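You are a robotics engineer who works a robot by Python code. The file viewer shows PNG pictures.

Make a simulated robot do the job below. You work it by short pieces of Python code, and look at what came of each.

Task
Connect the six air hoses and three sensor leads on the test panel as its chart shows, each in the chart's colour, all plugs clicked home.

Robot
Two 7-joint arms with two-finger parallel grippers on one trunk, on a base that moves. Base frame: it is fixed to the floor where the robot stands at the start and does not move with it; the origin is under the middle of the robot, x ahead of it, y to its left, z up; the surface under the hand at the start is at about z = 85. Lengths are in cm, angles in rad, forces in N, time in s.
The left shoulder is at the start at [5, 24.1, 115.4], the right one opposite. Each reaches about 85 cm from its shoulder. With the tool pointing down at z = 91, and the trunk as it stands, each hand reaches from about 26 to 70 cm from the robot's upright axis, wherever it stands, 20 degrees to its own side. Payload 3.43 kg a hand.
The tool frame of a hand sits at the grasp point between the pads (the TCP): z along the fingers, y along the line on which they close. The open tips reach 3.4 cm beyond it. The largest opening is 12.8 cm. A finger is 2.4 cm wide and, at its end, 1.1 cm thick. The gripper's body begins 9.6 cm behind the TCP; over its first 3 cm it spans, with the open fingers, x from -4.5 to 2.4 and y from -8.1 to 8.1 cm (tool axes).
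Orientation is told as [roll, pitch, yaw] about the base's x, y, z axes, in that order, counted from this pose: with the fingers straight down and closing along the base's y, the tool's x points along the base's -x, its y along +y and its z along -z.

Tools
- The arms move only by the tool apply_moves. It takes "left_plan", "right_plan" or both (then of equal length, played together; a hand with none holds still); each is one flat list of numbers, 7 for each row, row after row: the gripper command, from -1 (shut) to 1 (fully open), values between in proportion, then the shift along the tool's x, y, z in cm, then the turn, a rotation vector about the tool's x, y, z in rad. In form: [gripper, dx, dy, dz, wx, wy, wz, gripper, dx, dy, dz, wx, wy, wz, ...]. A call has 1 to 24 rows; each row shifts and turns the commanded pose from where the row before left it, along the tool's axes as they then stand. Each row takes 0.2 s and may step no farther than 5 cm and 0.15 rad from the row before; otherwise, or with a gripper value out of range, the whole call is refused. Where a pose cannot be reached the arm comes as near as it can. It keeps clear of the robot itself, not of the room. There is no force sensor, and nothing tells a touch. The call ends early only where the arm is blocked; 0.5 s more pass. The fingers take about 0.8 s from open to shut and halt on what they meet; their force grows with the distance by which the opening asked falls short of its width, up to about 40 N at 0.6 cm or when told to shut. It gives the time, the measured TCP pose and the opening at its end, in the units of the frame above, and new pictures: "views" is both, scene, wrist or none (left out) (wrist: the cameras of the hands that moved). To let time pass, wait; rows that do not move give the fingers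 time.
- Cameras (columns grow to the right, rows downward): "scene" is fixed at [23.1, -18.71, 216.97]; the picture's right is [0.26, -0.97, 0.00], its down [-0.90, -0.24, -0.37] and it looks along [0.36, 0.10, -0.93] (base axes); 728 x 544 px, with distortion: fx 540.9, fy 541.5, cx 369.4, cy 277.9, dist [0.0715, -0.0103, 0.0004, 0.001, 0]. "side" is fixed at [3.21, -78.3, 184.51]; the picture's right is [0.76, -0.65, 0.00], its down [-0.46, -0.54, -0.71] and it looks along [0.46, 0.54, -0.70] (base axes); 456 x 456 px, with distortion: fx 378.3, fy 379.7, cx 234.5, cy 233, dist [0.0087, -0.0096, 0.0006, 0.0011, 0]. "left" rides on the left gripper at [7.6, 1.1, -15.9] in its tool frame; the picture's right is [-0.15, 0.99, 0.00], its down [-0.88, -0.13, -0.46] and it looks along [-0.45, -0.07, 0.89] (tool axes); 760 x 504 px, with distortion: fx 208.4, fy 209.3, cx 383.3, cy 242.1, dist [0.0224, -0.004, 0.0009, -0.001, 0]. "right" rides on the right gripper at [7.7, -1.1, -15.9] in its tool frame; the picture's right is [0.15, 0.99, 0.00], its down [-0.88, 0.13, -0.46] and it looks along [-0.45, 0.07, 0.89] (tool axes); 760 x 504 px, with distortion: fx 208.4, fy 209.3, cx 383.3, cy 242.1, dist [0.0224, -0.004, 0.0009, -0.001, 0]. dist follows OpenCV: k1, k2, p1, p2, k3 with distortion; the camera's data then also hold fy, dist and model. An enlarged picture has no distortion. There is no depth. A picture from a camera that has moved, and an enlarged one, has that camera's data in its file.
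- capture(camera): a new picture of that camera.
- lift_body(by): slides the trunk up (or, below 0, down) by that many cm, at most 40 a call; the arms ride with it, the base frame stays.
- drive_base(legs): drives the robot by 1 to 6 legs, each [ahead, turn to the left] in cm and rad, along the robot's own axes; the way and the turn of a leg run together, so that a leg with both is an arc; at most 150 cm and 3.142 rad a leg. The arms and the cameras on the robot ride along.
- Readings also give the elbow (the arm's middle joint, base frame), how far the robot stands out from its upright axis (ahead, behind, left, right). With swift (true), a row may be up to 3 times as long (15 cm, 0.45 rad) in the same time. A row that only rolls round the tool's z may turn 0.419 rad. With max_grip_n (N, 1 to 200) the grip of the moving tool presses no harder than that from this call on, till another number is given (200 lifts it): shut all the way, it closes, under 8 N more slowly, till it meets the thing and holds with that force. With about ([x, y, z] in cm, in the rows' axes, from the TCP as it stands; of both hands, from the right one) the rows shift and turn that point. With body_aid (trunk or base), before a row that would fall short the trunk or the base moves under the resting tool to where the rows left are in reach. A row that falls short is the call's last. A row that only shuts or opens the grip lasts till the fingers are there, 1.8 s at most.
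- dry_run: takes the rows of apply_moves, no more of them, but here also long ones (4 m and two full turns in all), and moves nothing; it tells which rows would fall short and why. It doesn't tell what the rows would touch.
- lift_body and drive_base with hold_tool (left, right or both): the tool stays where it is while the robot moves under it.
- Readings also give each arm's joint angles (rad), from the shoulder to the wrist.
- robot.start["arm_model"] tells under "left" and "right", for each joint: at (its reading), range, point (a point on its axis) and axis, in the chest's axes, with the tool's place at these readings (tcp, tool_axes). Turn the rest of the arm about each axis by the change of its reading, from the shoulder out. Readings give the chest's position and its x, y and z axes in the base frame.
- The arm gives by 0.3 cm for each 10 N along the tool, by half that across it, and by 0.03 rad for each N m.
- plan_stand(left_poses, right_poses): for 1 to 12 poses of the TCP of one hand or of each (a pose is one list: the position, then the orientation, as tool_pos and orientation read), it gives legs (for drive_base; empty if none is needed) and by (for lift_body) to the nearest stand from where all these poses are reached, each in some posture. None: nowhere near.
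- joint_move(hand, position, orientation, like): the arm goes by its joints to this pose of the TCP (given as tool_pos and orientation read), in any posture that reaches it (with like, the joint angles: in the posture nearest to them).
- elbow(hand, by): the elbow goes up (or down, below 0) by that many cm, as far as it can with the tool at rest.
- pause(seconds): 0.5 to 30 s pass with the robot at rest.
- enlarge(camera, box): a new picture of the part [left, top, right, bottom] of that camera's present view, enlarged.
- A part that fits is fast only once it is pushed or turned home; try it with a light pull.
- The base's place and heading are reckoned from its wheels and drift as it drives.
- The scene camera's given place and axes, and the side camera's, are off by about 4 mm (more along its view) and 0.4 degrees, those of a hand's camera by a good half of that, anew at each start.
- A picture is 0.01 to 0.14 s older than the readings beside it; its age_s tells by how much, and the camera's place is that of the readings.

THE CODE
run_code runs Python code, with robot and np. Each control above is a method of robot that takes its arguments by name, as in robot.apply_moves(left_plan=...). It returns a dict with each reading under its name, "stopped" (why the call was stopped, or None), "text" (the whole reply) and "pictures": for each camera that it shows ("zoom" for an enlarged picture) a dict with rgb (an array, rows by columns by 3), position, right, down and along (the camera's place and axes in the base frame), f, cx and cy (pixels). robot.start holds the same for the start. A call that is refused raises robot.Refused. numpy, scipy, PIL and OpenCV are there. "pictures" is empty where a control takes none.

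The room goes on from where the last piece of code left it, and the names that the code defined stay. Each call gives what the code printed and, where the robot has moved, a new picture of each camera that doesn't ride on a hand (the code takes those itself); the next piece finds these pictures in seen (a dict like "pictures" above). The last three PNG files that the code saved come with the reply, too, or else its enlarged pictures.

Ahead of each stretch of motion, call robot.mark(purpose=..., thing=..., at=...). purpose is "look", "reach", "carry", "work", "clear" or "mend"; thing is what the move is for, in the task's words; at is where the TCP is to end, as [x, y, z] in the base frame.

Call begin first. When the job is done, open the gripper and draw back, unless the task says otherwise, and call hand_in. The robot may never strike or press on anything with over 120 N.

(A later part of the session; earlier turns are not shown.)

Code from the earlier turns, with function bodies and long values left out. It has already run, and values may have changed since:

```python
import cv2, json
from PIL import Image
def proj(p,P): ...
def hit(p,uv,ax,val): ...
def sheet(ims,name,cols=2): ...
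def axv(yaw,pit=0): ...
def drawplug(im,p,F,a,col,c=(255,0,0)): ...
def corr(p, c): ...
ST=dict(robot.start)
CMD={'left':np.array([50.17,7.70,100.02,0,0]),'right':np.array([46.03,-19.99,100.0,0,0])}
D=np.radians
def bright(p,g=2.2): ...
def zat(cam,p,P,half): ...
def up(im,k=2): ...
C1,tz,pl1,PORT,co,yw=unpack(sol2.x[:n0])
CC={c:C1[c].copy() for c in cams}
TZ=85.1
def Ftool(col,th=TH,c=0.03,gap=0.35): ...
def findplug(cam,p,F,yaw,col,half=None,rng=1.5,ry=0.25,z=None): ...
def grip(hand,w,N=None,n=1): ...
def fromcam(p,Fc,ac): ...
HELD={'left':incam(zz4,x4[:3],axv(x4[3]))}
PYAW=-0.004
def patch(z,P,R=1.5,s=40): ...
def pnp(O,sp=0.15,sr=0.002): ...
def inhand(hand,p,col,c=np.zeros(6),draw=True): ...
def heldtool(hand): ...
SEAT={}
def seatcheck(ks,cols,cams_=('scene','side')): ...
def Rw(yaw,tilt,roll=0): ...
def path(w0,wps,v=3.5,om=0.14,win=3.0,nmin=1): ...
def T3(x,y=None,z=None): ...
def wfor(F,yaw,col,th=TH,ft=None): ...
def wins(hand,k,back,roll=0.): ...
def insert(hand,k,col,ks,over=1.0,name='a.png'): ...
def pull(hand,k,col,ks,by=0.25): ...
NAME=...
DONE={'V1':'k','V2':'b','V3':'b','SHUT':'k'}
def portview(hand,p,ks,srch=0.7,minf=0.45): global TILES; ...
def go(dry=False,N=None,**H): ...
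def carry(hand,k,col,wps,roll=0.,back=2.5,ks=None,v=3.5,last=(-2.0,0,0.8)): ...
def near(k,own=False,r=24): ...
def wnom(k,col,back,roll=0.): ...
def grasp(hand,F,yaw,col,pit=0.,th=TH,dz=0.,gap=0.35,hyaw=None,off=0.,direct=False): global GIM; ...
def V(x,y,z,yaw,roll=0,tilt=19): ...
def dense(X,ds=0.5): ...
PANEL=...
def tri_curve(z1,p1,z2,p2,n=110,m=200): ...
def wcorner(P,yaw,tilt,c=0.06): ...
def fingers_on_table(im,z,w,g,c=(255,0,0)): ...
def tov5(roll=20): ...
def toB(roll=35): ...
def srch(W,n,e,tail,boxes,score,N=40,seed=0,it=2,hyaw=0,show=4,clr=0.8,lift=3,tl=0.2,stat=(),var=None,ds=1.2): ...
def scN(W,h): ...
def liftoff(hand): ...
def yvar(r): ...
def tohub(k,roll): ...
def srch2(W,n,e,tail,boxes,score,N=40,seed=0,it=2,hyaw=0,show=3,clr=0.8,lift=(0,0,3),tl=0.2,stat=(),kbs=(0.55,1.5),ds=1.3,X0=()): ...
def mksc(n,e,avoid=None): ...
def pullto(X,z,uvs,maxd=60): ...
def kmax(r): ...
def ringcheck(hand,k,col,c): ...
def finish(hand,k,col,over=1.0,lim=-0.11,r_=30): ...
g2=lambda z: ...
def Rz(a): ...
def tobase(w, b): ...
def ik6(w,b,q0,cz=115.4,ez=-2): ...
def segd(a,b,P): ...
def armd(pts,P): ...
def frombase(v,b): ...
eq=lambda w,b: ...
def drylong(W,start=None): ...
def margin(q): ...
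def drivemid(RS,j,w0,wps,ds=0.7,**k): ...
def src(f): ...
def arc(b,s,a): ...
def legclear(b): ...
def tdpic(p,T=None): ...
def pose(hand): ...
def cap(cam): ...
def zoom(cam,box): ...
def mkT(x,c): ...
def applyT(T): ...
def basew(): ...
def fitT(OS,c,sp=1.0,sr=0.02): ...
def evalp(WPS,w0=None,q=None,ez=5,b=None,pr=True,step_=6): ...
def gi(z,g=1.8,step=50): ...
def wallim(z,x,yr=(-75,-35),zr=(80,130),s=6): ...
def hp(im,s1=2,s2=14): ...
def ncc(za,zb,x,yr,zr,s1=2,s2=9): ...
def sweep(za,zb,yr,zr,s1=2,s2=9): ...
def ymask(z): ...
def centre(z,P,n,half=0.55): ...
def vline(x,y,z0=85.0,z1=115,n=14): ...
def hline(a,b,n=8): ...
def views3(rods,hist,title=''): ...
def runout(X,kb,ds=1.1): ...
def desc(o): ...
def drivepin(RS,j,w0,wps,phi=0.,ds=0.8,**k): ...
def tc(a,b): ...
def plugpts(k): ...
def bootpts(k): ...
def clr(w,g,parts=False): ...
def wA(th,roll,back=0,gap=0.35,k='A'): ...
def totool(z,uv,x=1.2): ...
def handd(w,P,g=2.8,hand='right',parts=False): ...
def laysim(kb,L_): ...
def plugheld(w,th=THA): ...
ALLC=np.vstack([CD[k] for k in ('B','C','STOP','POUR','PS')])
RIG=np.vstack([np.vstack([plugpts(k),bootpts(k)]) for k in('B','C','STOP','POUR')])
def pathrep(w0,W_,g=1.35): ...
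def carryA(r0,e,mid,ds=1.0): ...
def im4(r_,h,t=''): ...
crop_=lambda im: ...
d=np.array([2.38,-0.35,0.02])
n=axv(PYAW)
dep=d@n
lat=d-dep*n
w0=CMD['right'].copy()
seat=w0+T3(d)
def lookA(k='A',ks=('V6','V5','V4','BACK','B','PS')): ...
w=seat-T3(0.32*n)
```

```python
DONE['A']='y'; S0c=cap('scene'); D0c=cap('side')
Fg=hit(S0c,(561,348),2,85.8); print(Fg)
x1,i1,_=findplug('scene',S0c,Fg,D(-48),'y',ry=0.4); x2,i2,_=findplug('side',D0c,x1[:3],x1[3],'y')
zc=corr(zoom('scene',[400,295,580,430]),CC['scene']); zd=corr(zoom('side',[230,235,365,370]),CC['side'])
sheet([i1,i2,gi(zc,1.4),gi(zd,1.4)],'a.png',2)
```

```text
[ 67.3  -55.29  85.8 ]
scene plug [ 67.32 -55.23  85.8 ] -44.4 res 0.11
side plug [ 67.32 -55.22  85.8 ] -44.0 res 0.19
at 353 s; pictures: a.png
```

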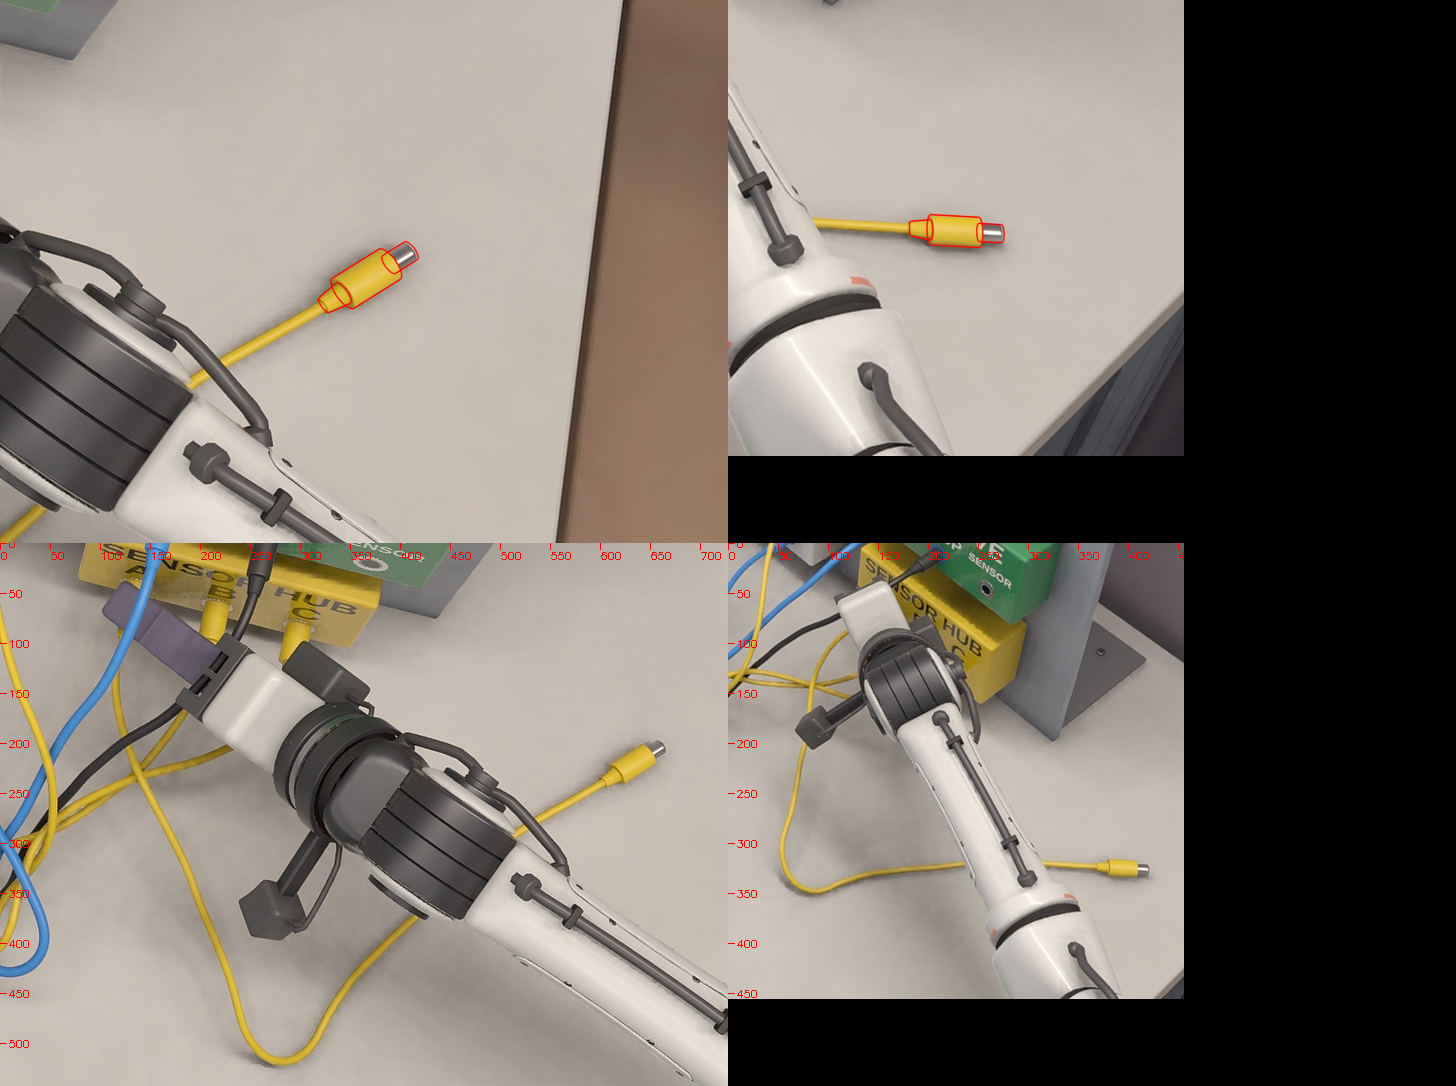

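```python
CA=tri_curve(zc,[(135,45),(120,95),(118,150),(135,220),(165,290),(200,375),(225,450),(250,500),(285,520),(320,490),(360,430),(420,372),(520,288),(600,238)],zd,[(165,70),(120,90),(92,115),(80,170),(75,225),(62,280),(57,315),(65,338),(90,348),(120,335),(170,325),(235,322),(318,322),(370,322)])
print(dense(CA,3).round(1).tolist())
wS=CMD['right']+T3(0.05,0.22,0)
RT=[(wS+T3(-2.0,-2.5,2.3),1.8),wS+T3(-3.0,-9,4.8)+[0,0,0,0,0,D(-4)],V(61,-46,97,-20,20,24)]
wg=wfor([x1[0],x1[1],TZ+0.7],x1[3],'y'); full=RT+[wg+T3(0,0,5.5),(wg+T3(0,0,3.3),2)]
own=dense(CA,0.4)[9:]
for w in path(wS,full,1.6,0.07,3)[::2]:
    d=clr(w,2.0 if w[1]>-33 else 2.9); print(w[:3].round(1),np.degrees(w[3:]).round(0),{k:round(float(d[k]),1) for k in ('Bp','B','Cp','C','STOPp','STOP','panel')},'own',round(handd(w,own,2.0),1),'Aplug',round(handd(w,plugpts('A'),2.0)-0.72,1))
S2=[wg,wg+T3(0,0,3),V(61,-47,98,-22,0,19),wnom('TS','y',2.2)+T3(-2,-1,0.3),wnom('TS','y',-1.2)]
print(drylong(list(path(CMD['right'],full,3.5,0.148,2.5))+S2))
```

```text
err 0.06 len 58.4
[[67.8, -22.5, 90.4], [64.8, -22.4, 90.9], [61.9, -22.7, 91.7], [59.2, -23.6, 92.5], [56.6, -25.0, 92.7], [54.4, -26.7, 91.6], [52.6, -28.5, 90.0], [50.7, -30.2, 88.5], [48.3, -31.8, 87.6], [46.0, -33.4, 86.7], [44.0, -35.5, 85.9], [44.3, -38.1, 85.7], [46.8, -39.5, 85.8], [49.6, -40.6, 86.0], [52.1, -42.1, 85.8], [54.6, -43.9, 85.7], [57.0, -45.6, 85.4], [59.4, -47.4, 85.2], [61.7, -49.4, 85.1], [63.8, -51.4, 85.4]]
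[ 64.4 -25.   93.6] [-0. 30. 48.] {'Bp': 0.4, 'B': 0.1, 'Cp': 3.5, 'C': 2.6, 'STOPp': 2.2, 'STOP': 0.2, 'panel': 0.9} own 1.1 Aplug 0.2
[ 63.3 -26.5  94.9] [-0. 30. 48.] {'Bp': 0.3, 'B': 0.6, 'Cp': 3.4, 'C': 2.6, 'STOPp': 3.8, 'STOP': 1.8, 'panel': 2.0} own 2.2 Aplug 1.8
[ 62.3 -29.1  96.4] [-0. 30. 47.] {'Bp': 1.2, 'B': 0.7, 'Cp': 3.3, 'C': 2.8, 'STOPp': 4.0, 'STOP': 2.4, 'panel': 3.0} own 4.4 Aplug 4.7
[ 61.8 -31.9  97.5] [-0. 30. 45.] {'Bp': 3.9, 'B': 3.6, 'Cp': 2.3, 'C': 2.0, 'STOPp': 4.4, 'STOP': 3.6, 'panel': 3.4} own 6.8 Aplug 7.4
[ 61.5 -34.9  98.1] [-2. 29. 42.] {'Bp': 6.2, 'B': 6.1, 'Cp': 3.3, 'C': 2.9, 'STOPp': 5.8, 'STOP': 5.2, 'panel': 3.8} own 9.1 Aplug 9.9
[ 61.3 -38.   97.8] [-7. 28. 36.] {'Bp': 7.9, 'B': 7.9, 'Cp': 4.9, 'C': 4.7, 'STOPp': 8.3, 'STOP': 7.9, 'panel': 3.7} own 11.5 Aplug 12.4
[ 61.2 -41.1  97.5] [-12.  26.  30.] {'Bp': 10.3, 'B': 10.4, 'Cp': 6.2, 'C': 6.1, 'STOPp': 11.1, 'STOP': 10.7, 'panel': 4.2} own 10.1 Aplug 15.3
[ 61.1 -44.2  97.2] [-17.  25.  24.] {'Bp': 13.2, 'B': 13.4, 'Cp': 8.6, 'C': 8.7, 'STOPp': 13.8, 'STOP': 13.0, 'panel': 6.7} own 8.5 Aplug 18.4
[ 61.5 -46.7  96.7] [-23.  24.  18.] {'Bp': 15.7, 'B': 16.0, 'Cp': 10.9, 'C': 11.1, 'STOPp': 14.1, 'STOP': 13.5, 'panel': 8.8} own 7.6 Aplug 21.0
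[ 62.5 -48.6  96. ] [-28.  22.  13.] {'Bp': 17.6, 'B': 18.1, 'Cp': 12.7, 'C': 13.1, 'STOPp': 13.9, 'STOP': 13.7, 'panel': 8.5} own 6.9 Aplug 22.8
[ 63.6 -50.4  95.4] [-34.  21.   8.] {'Bp': 19.2, 'B': 18.5, 'Cp': 14.6, 'C': 15.0, 'STOPp': 14.1, 'STOP': 14.2, 'panel': 8.2} own 6.1 Aplug 22.7
[ 64.7 -52.2  94.7] [-40.  20.   3.] {'Bp': 19.4, 'B': 19.8, 'Cp': 15.8, 'C': 16.0, 'STOPp': 14.7, 'STOP': 15.0, 'panel': 7.7} own 5.4 Aplug 23.8
[ 65.4 -53.3  93.1] [-44.  19.   0.] {'Bp': 19.3, 'B': 19.8, 'Cp': 15.1, 'C': 15.6, 'STOPp': 14.8, 'STOP': 15.2, 'panel': 7.1} own 4.1 Aplug 23.8
[ 65.5 -53.4  92. ] [-44.  19.   0.] {'Bp': 18.8, 'B': 19.4, 'Cp': 14.5, 'C': 15.1, 'STOPp': 14.6, 'STOP': 15.0, 'panel': 7.0} own 3.1 Aplug 23.4
every row is in reach
at 353 s; pictures: scene, side
```

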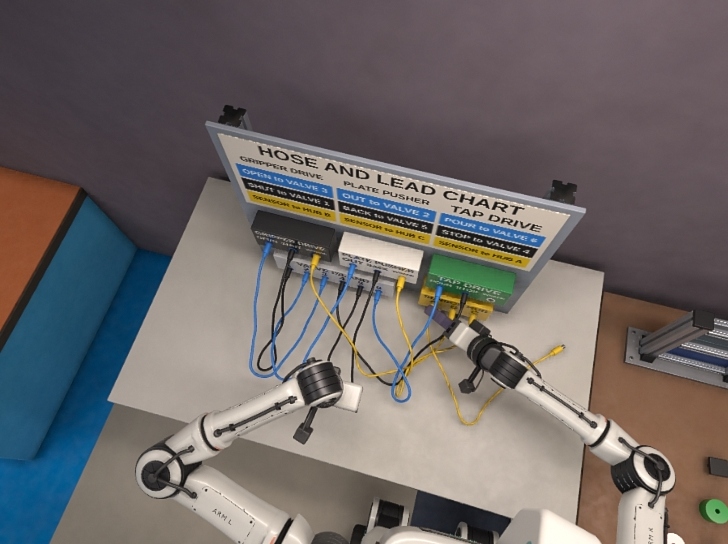

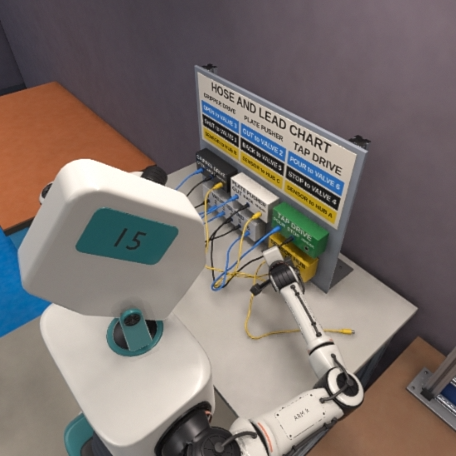

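```python
RT=[(wS+T3(-1.6,-1.9,2.0),1.6),(wS+T3(-2.6,-4.2,4.8),2.4),wS+T3(-3.0,-10,5.8)+[0,0,0,0,D(-1),D(-7)],V(61.5,-46,97,-22,18,24)]
full=RT+[wg+T3(0,0,5.5),(wg+T3(0,0,3.3),2)]
o=np.array([[clr(w,2.0)[k] for k in ('Bp','B','Cp','C','STOPp','STOP','panel')]+[handd(w,plugpts('A'),2.0)-0.72] for w in path(wS,full,3.5,0.148,2.2)]); print(o[:7].round(1)); assert o[1:].min()>0
robot.mark(purpose='clear',thing='plug just connected',at=RT[2][:3].tolist())
go(right=dict(wps=[wS],g=2.0,span=(0,0.01),v=1,win=0.5))
if ST['right_width']<1.85: grip('right',2.0)
print(ST['right_width'])
assert ST['right_width']>1.85
robot.mark(purpose='reach',thing='free plug of the third yellow sensor lead',at=wg[:3].tolist())
r=go(right=dict(wps=full,g=2.9,span=(0.45,0.7),v=3.5,om=0.148,win=2.2))
p=cap('right'); x3,i3,_=findplug('right',p,x1[:3],x1[3],'y')
FIX={'scene':cap('scene'),'side':cap('side')}; tiles=seatcheck(['A','B','STOP'],['y','y','k']); sheet(tiles,'b.png',4); Image.fromarray(i3).save('a.png')
```

```text
[[ 0.4  0.1  3.5  2.6  2.2  0.2  0.9  0.2]
 [ 0.5  0.7  3.6  2.7  2.9  1.3  1.4  0.9]
 [ 0.6  0.9  3.7  2.9  3.8  1.5  2.2  2.3]
 [ 1.4  1.2  4.4  3.4  3.4  1.3  2.8  4.3]
 [ 3.1  2.8  3.7  3.7  3.1  1.9  3.3  6.6]
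 [ 5.6  5.4  3.4  3.   4.4  3.7  3.6  9. ]
 [ 7.5  7.4  4.7  4.4  6.9  6.5  3.8 11.3]]
right cmd [ 64.53 -24.79  93.47] [-0.23 29.84 48.  ] err [-0.25  0.05 -0.22] [0.002, -0.004, -0.0] w 2.01 q [ 1.24  0.21 -1.39  1.45  0.85 -0.74  1.62] elb [39.02, -65.93, 105.68] t 353.6
2.01
right cmd [ 65.46 -53.42  92.04] [-44.39  19.     0.  ] err [-0.13 -0.01  0.06] [0.004, -0.004, 0.001] w 2.8 q [ 1.53  0.35 -1.53  1.3   1.2  -1.63  1.73] elb [39.5, -70.43, 114.2] t 357.2
right plug [ 67.44 -55.57  85.8 ] -44.2 res 0.39
A scene [0.01 0.02 0.  ] 0.07
A side [0.03 0.06 0.  ] 0.18
B scene [ 0.02 -0.01  0.  ] 0.2
B side [-0.04  0.03  0.  ] 0.36
STOP scene [-0.02  0.09  0.  ] 0.24
STOP side [-0.03  0.04  0.  ] 0.09
at 357 s; pictures: scene, side, b.png, a.png
```

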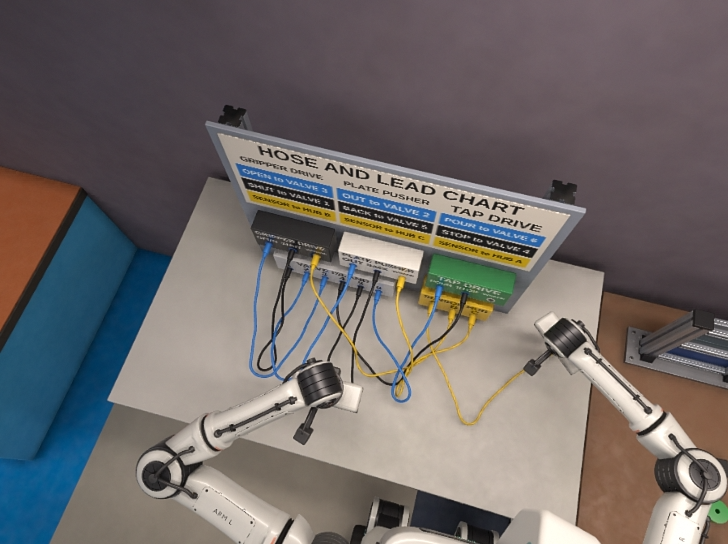

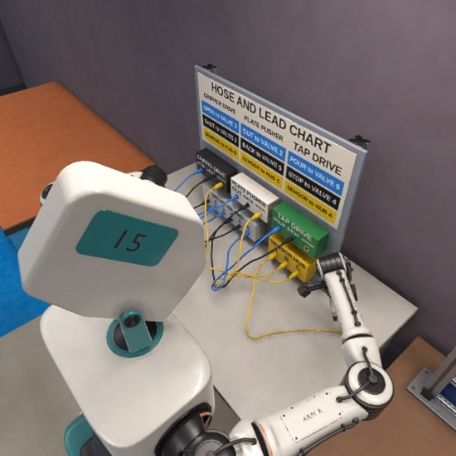

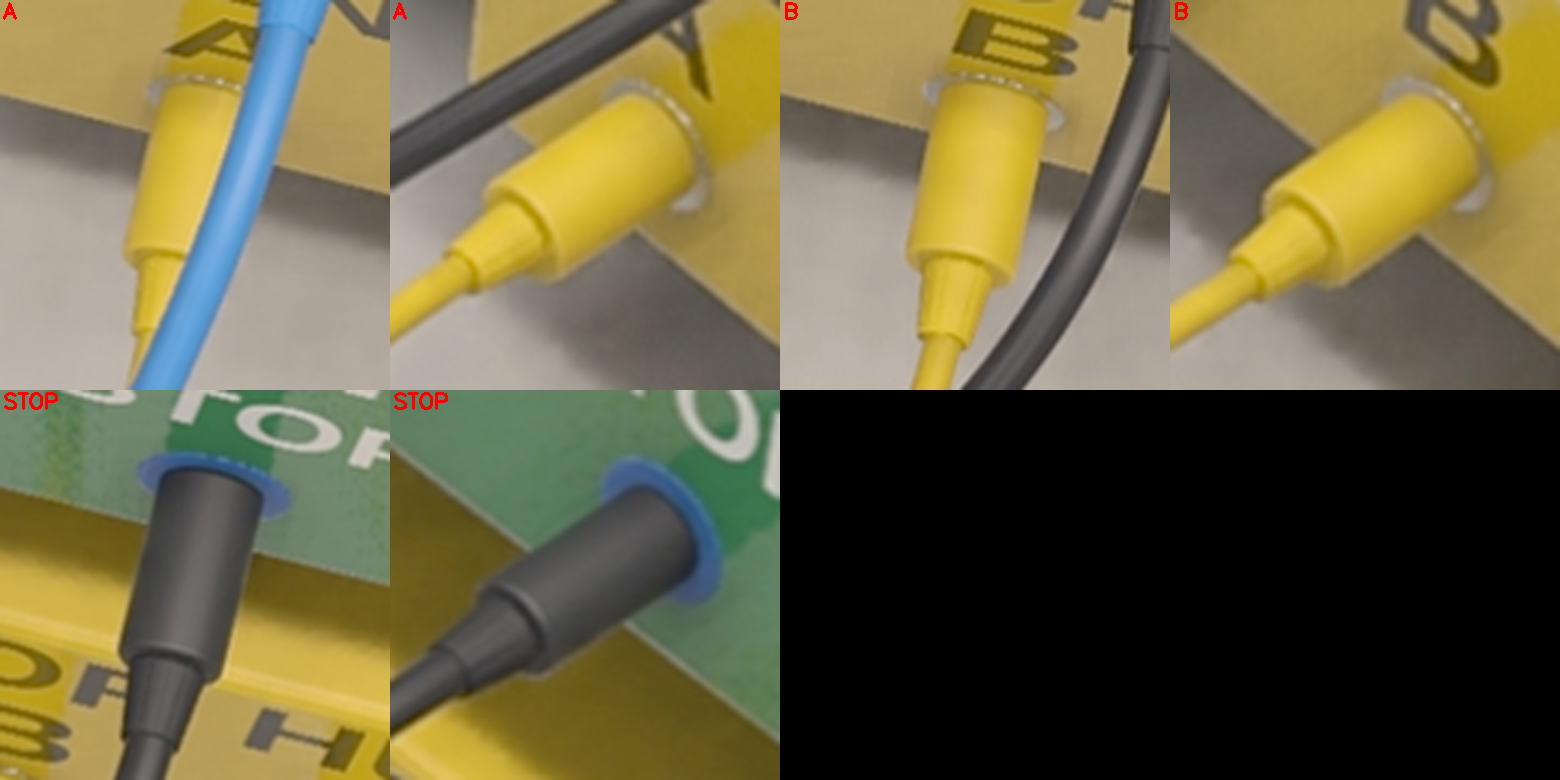

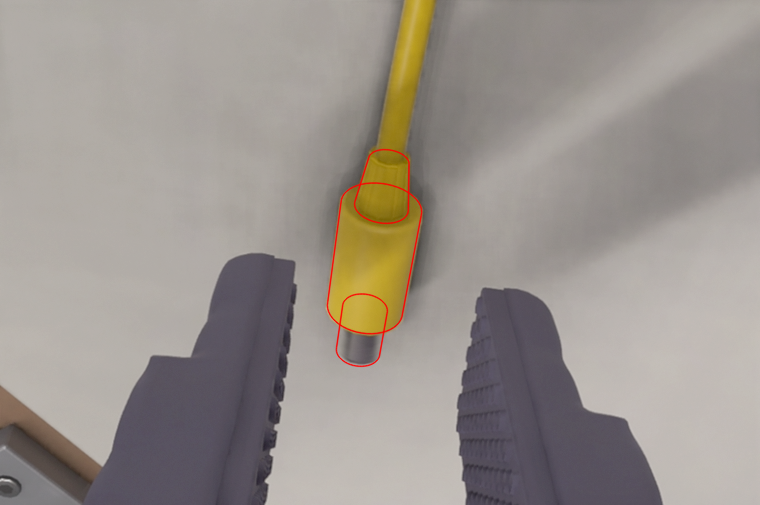

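```python
dT=np.array([-0.08,0.27,0]); applyT(dict(R=np.eye(3),t=dT)); x3[:3]+=dT
out=grasp('right',x3[:3],x3[3],'y',gap=0.25)
print(heldtool('right'),Ftool('y'))
```

```text
right cmd [ 65.58 -53.56  88.74] [-44.18  19.     0.  ] err [-0.23  0.08 -0.15] [0.004, -0.004, -0.003] w 2.8 q [ 1.47  0.35 -1.55  1.29  1.16 -1.58  1.73] elb [39.63, -70.3, 112.14] t 358.3
at grasp [0.03 0.06 0.  ] -0.20898320462384024 0.4059168330388714
in tool [-1.52  0.11  3.59] [-0.95  0.    0.33] nominal [-1.49  0.    3.62]
held [-1.52  0.07  3.59]
right cmd [ 65.58 -53.56  88.74] [-44.18  19.     0.  ] err [-0.23  0.08 -0.15] [0.004, -0.004, -0.003] w 1.31 q [ 1.47  0.35 -1.55  1.29  1.16 -1.58  1.73] elb [39.63, -70.3, 112.14] t 359.1
(array([-1.52,  0.07,  3.59]), array([-0.95, -0.  ,  0.33])) [-1.49  0.    3.62]
at 359 s; pictures: scene, side, b.png
```

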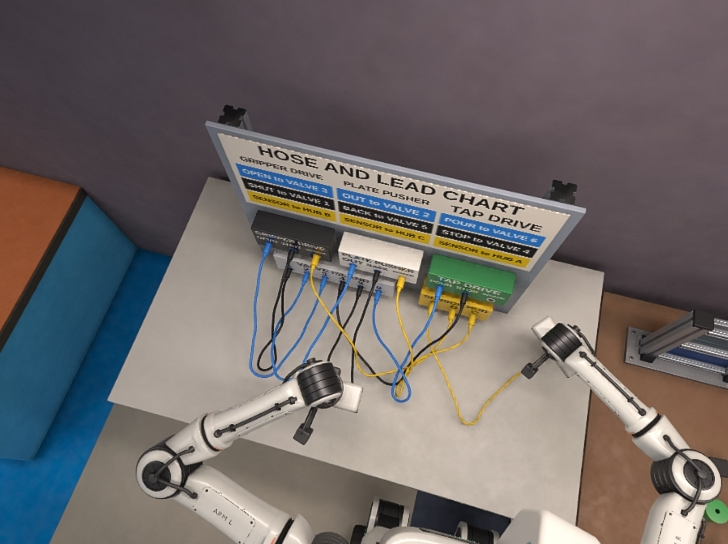

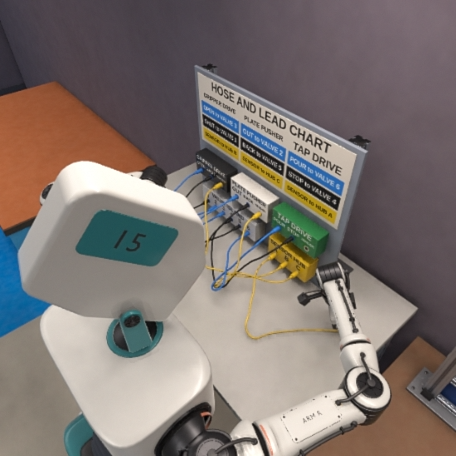

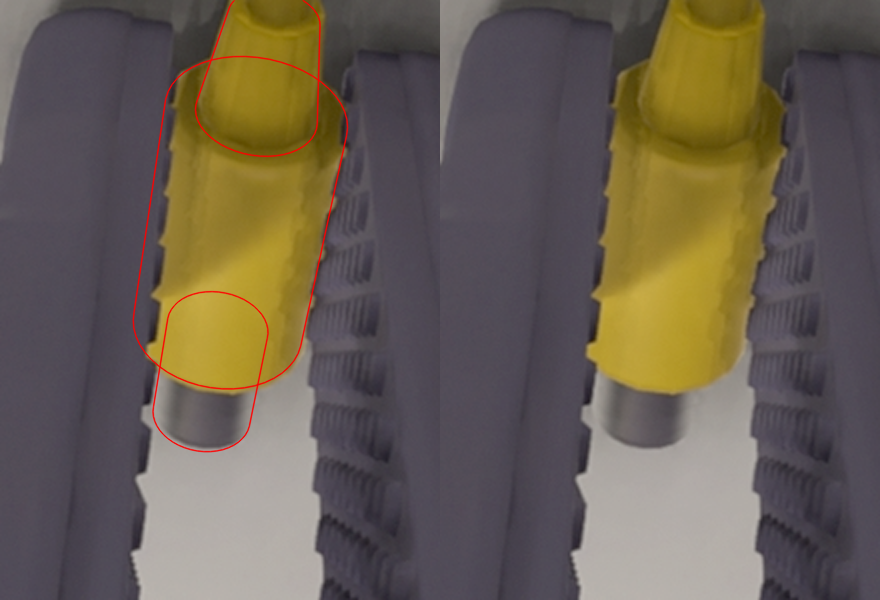

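```python
pre=wins('right','TS',2.18,0); WT=[CMD['right']+T3(-0.3,0.3,3),V(62.5,-45.5,99,-22,0,19)]
full=WT+[pre+T3(-1.2,-1.8,-0.3),(pre,1.5)]
o=np.array([[handd(w,PANEL,1.32),handd(w,np.vstack([ALLC,RIG]),1.32)-0.6,np.linalg.norm((w[:3]+Rw(*w[3:])@(heldtool('right')[0]+1.1*heldtool('right')[1]))-PANEL,axis=1).min()] for w in path(CMD['right'],full,2,0.08,3.5)]); print(o.min(0)); assert o.min()>0.9
F=carry('right','TS','y',WT,roll=0.,last=(-1.2,-1.8,-0.3),ks=['TS','STOP','POUR','PS','BACK','A','B','C'])
sheet([cv2.resize(t,(300,300)) for t in TILES],'b.png',5)
```

```text
[2.75 3.36 1.35]
rows 12 every row is in reach
right cmd [ 63.02 -34.26 106.95] [-0.23 18.97  0.  ] err [-0.18  0.12 -0.03] [-0.0, -0.002, 0.006] w 1.3 q [ 1.77 -0.03 -1.39  1.07  1.36 -1.67  1.09] elb [40.04, -58.82, 121.62] t 361.9
used {'TS': 0.58, 'POUR': 0.65, 'PS': 0.5, 'BACK': 0.62, 'B': 0.58} c [-0.09  0.05  0.08] [ 0.04 -0.07  0.26]
plug-port (pnp) [-2.26  0.09 -0.01] axis [ 1. -0.  0.] (stated) [-2.36  0.19  0.01]
{'TS': [0.07, -0.01], 'POUR': [-0.05, 0.01], 'PS': [0.05, -0.06], 'BACK': [0.05, -0.0], 'B': [-0.04, 0.03]}
at 362 s; pictures: scene, side, a.png, c.png, b.png
```

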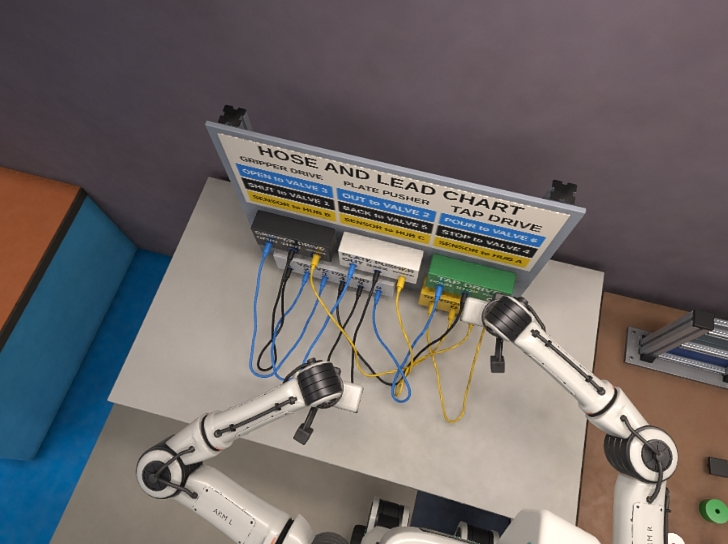

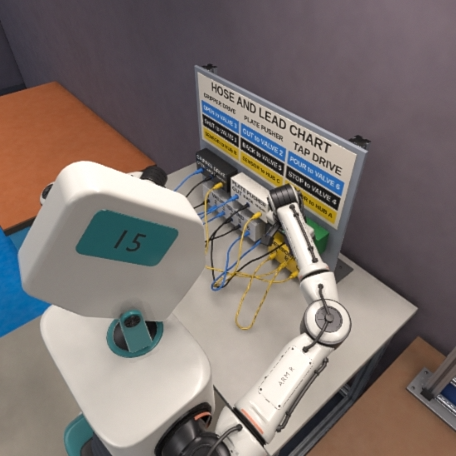

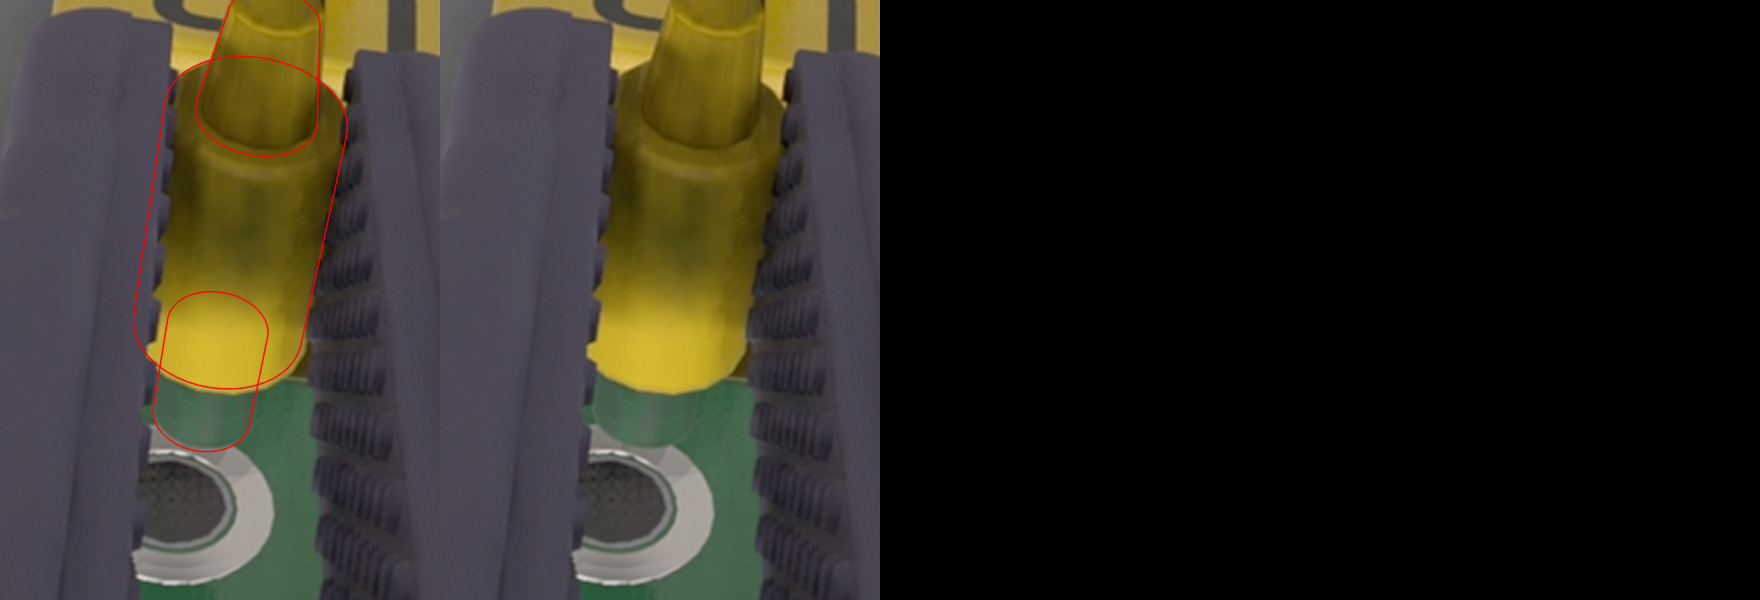

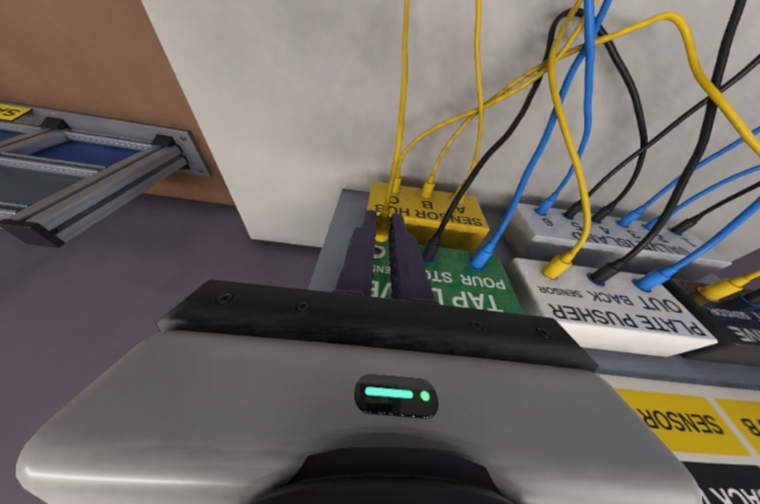

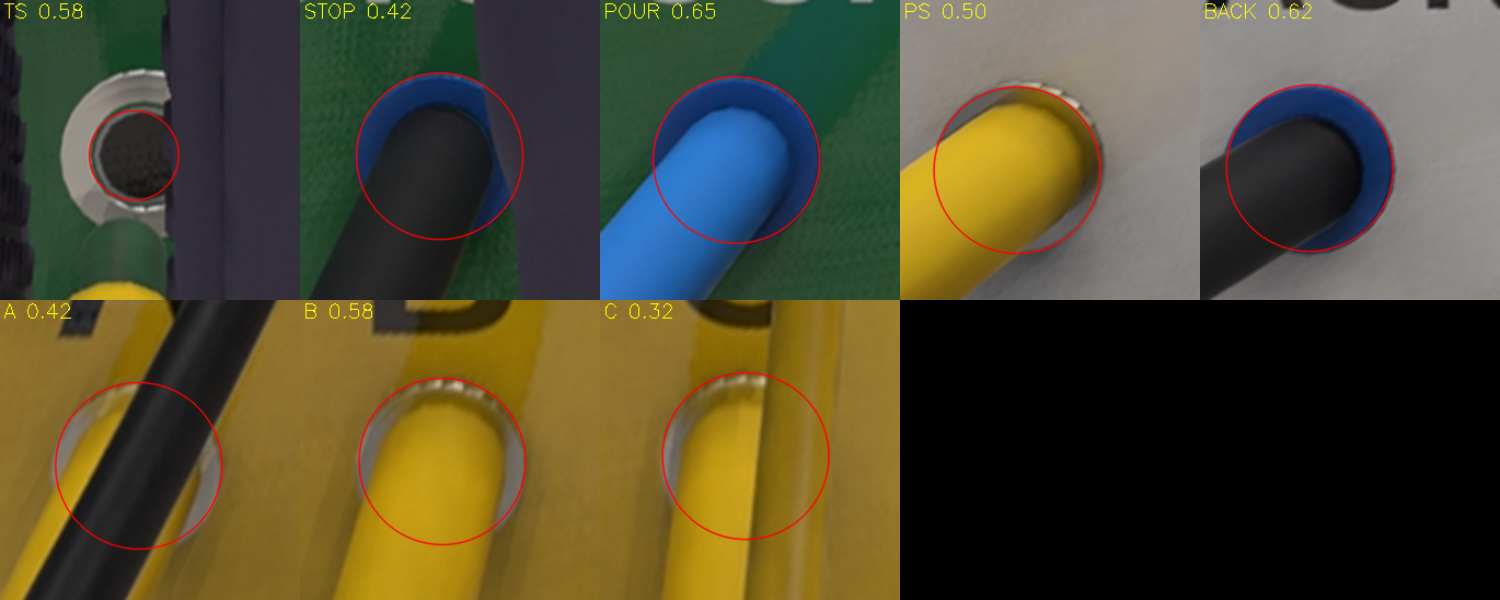

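```python
p=cap('right'); ks=near('TS',False,32); O,_=portview('right',p,ks,0.5); c=pnp(O); F,a=fromcam(corr(p,c),*HELD['right']); print(list(O),F-PORT['TS'],c)
z=corr(zat('right',p,PORT['TS'],63),c); pt=patch(z,PORT['TS'],1.5,100); pt=np.clip(pt*1.6,0,255).astype(np.uint8).copy(); c0=(pt.shape[0]-1)/2
for r_ in (0.51,0.95): cv2.circle(pt,(int(c0*16),int(c0*16)),int(r_*100*16),(255,0,0),1,cv2.LINE_AA,4)
sheet([ringcheck('right','TS','y',c),up(pt,2)],'a.png',2)
```

```text
['OUT', 'BACK', 'PS', 'POUR', 'V5', 'V6', 'B'] [-2.25  0.17 -0.04] [ 0.03  0.06  0.11  0.   -0.    0.  ]
at 362 s; pictures: a.png
```

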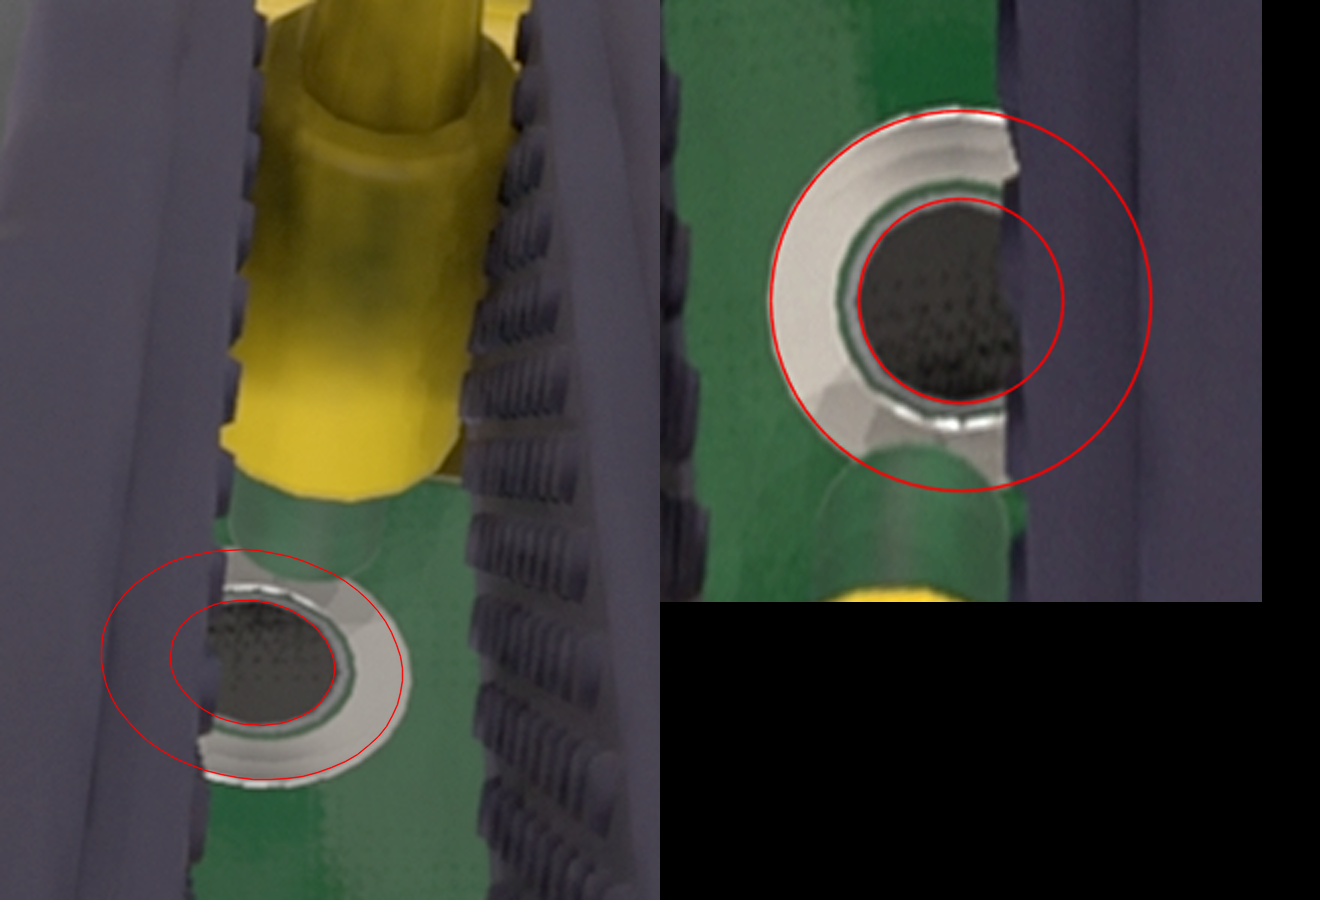

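```python
r_=insert('right','TS','y',ks,over=1.0)
print(r_)
assert r_ is not False and r_>-0.11
d_,i_=pull('right','TS','y',ks,by=0.3); print(d_)
sheet(i_,'b.png',3)
```

```text
offset [ 2.25 -0.17  0.04]
right cmd [ 64.82 -34.43 107.  ] [-0.23 18.97  0.  ] err [-0.47  0.23 -0.12] [-0.0, 0.006, 0.009] w 1.3 q [ 1.77 -0.06 -1.39  0.96  1.36 -1.66  1.01] elb [40.13, -57.6, 121.37] t 363.2
entered [-0.7   0.01 -0.06]
right cmd [ 66.27 -34.44 107.  ] [-0.23 18.97  0.  ] err [-1.14  0.38 -0.11] [-0.005, 0.02, 0.009] w 1.31 q [ 1.77 -0.1  -1.39  0.86  1.36 -1.66  0.95] elb [39.87, -56.42, 121.68] t 364.3
plug-port [ 0.07  0.01 -0.07] on axis [0.007, 0.007, 0.0]
0.007017727641795091
right cmd [ 64.97 -34.43 107.  ] [-0.23 18.97  0.  ] err [ 0.15  0.24 -0.16] [0.005, -0.005, 0.007] w 1.36 q [ 1.77 -0.06 -1.38  0.95  1.34 -1.65  1.  ] elb [39.76, -57.61, 121.53] t 365.4
plug-port [ 0.06  0.01 -0.09] on axis [-0.02, 0.004, 0.0]
-0.01984058933746269
at 365 s; pictures: scene, side, a.png, b.png
```

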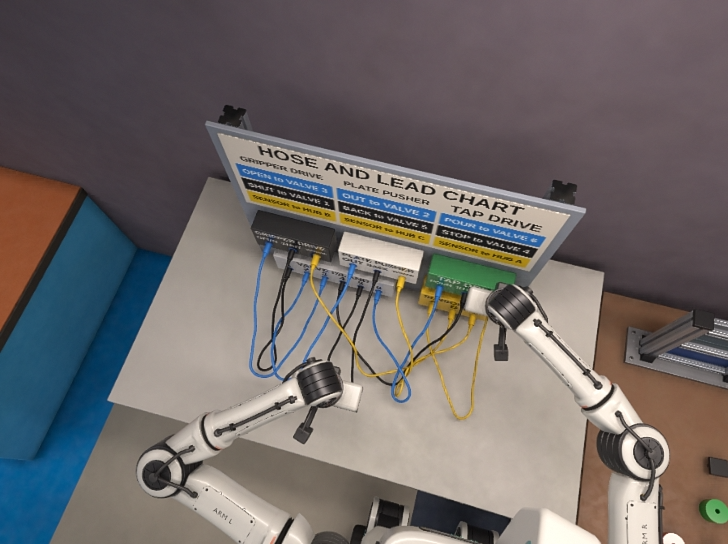

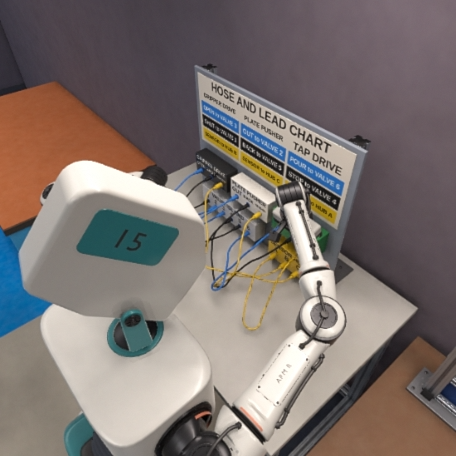

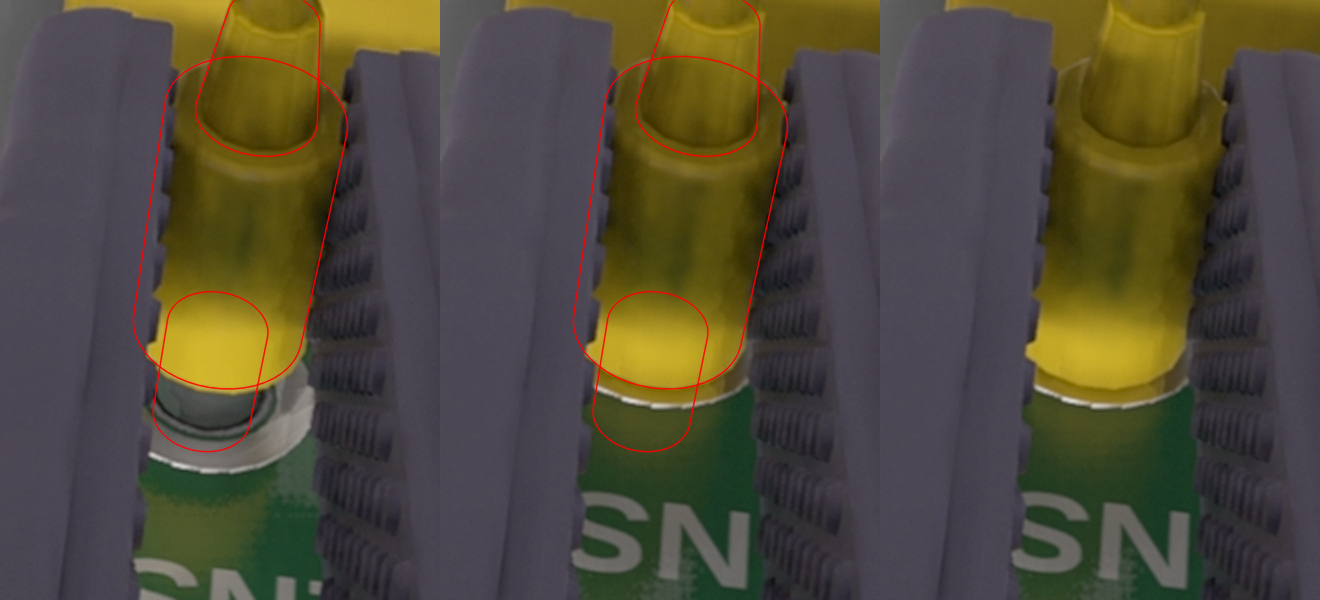

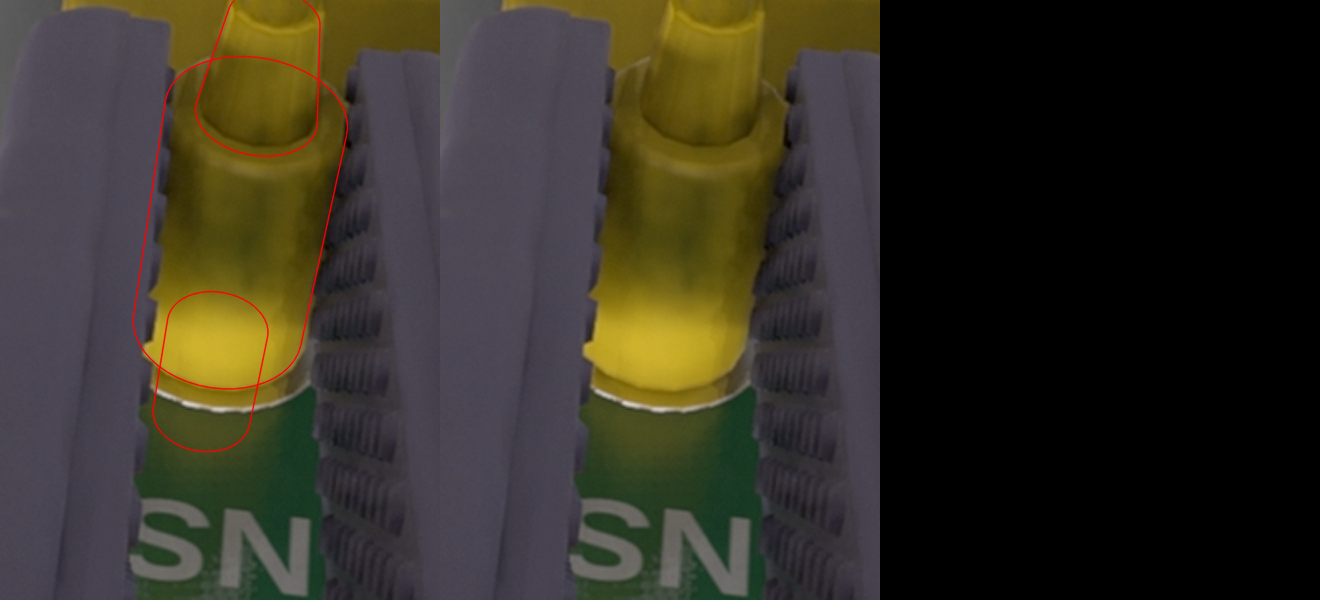

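```python
DONE['TS']='y'; wE=V(47,-50,112,0,0,19)
W_=[liftoff('right'),V(57,-38,113,0,0,19),wE]
t=drylong(path(CMD['right'],W_,3.5,0.148,2.5)); print(t); assert 'every row' in t
robot.mark(purpose='clear',thing='plug just connected',at=wE[:3].tolist())
grip('right',2.8)
r=go(right=dict(wps=W_,g=7.0,span=(0.45,0.9),v=3.5,om=0.148,win=2.5))
FIX={'scene':cap('scene'),'side':cap('side')}
ks=['OPEN','SHUT','GS','OUT','BACK','PS','POUR','STOP','TS','V1','V2','V3','V4','V5','V6','A','B','C']
tiles=seatcheck(ks,[DONE[k] for k in ks],('scene',)); sheet([cv2.resize(t,(300,300)) for t in tiles],'a.png',6)
zc=zoom('scene',[200,110,600,440]); zd=zoom('side',[140,60,400,340]); sheet([up(bright(zc,1.3),2)],'b.png',1)
```

```text
every row is in reach
right cmd [ 64.97 -34.43 107.  ] [-0.23 18.97  0.  ] err [-0.17  0.08 -0.18] [0.001, 0.0, -0.002] w 2.85 q [ 1.77 -0.07 -1.38  0.94  1.34 -1.66  1.01] elb [39.6, -57.53, 121.82] t 366.1
right cmd [ 47. -50. 112.] [ 0. 19.  0.] err [-0.16  0.18 -0.11] [0.003, -0.005, -0.002] w 7.03 q [ 1.97  0.6  -1.36  2.    1.73 -1.78  1.44] elb [34.48, -77.35, 126.05] t 368.7
OPEN scene [-0.04 -0.02  0.  ] 0.3
SHUT scene [-0.03 -0.01  0.  ] 0.08
GS scene [ 0.01 -0.01  0.  ] 0.42
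OUT scene [0.14 0.   0.  ] 0.34
BACK scene [-0.01 -0.01  0.  ] 0.05
PS scene [-0.04  0.    0.  ] 0.77
POUR scene [0.01 0.03 0.  ] 0.3
STOP scene [-0.02  0.09  0.  ] 0.24
TS scene [ 0.01 -0.01  0.  ] 0.55
V1 scene [ 0.03 -0.01  0.  ] 0.27
V2 scene [0.13 0.04 0.  ] 0.26
V3 scene [ 0.12 -0.    0.  ] 0.22
V4 scene [ 0.03 -0.04  0.  ] 0.18
V5 scene [-0.  0.  0.] 0.07
V6 scene [ 0.14 -0.    0.  ] 0.25
A scene [0.01 0.02 0.  ] 0.08
B scene [ 0.02 -0.01  0.  ] 0.2
C scene [0.01 0.05 0.  ] 0.23
at 369 s; pictures: scene, side, a.png, b.png
```

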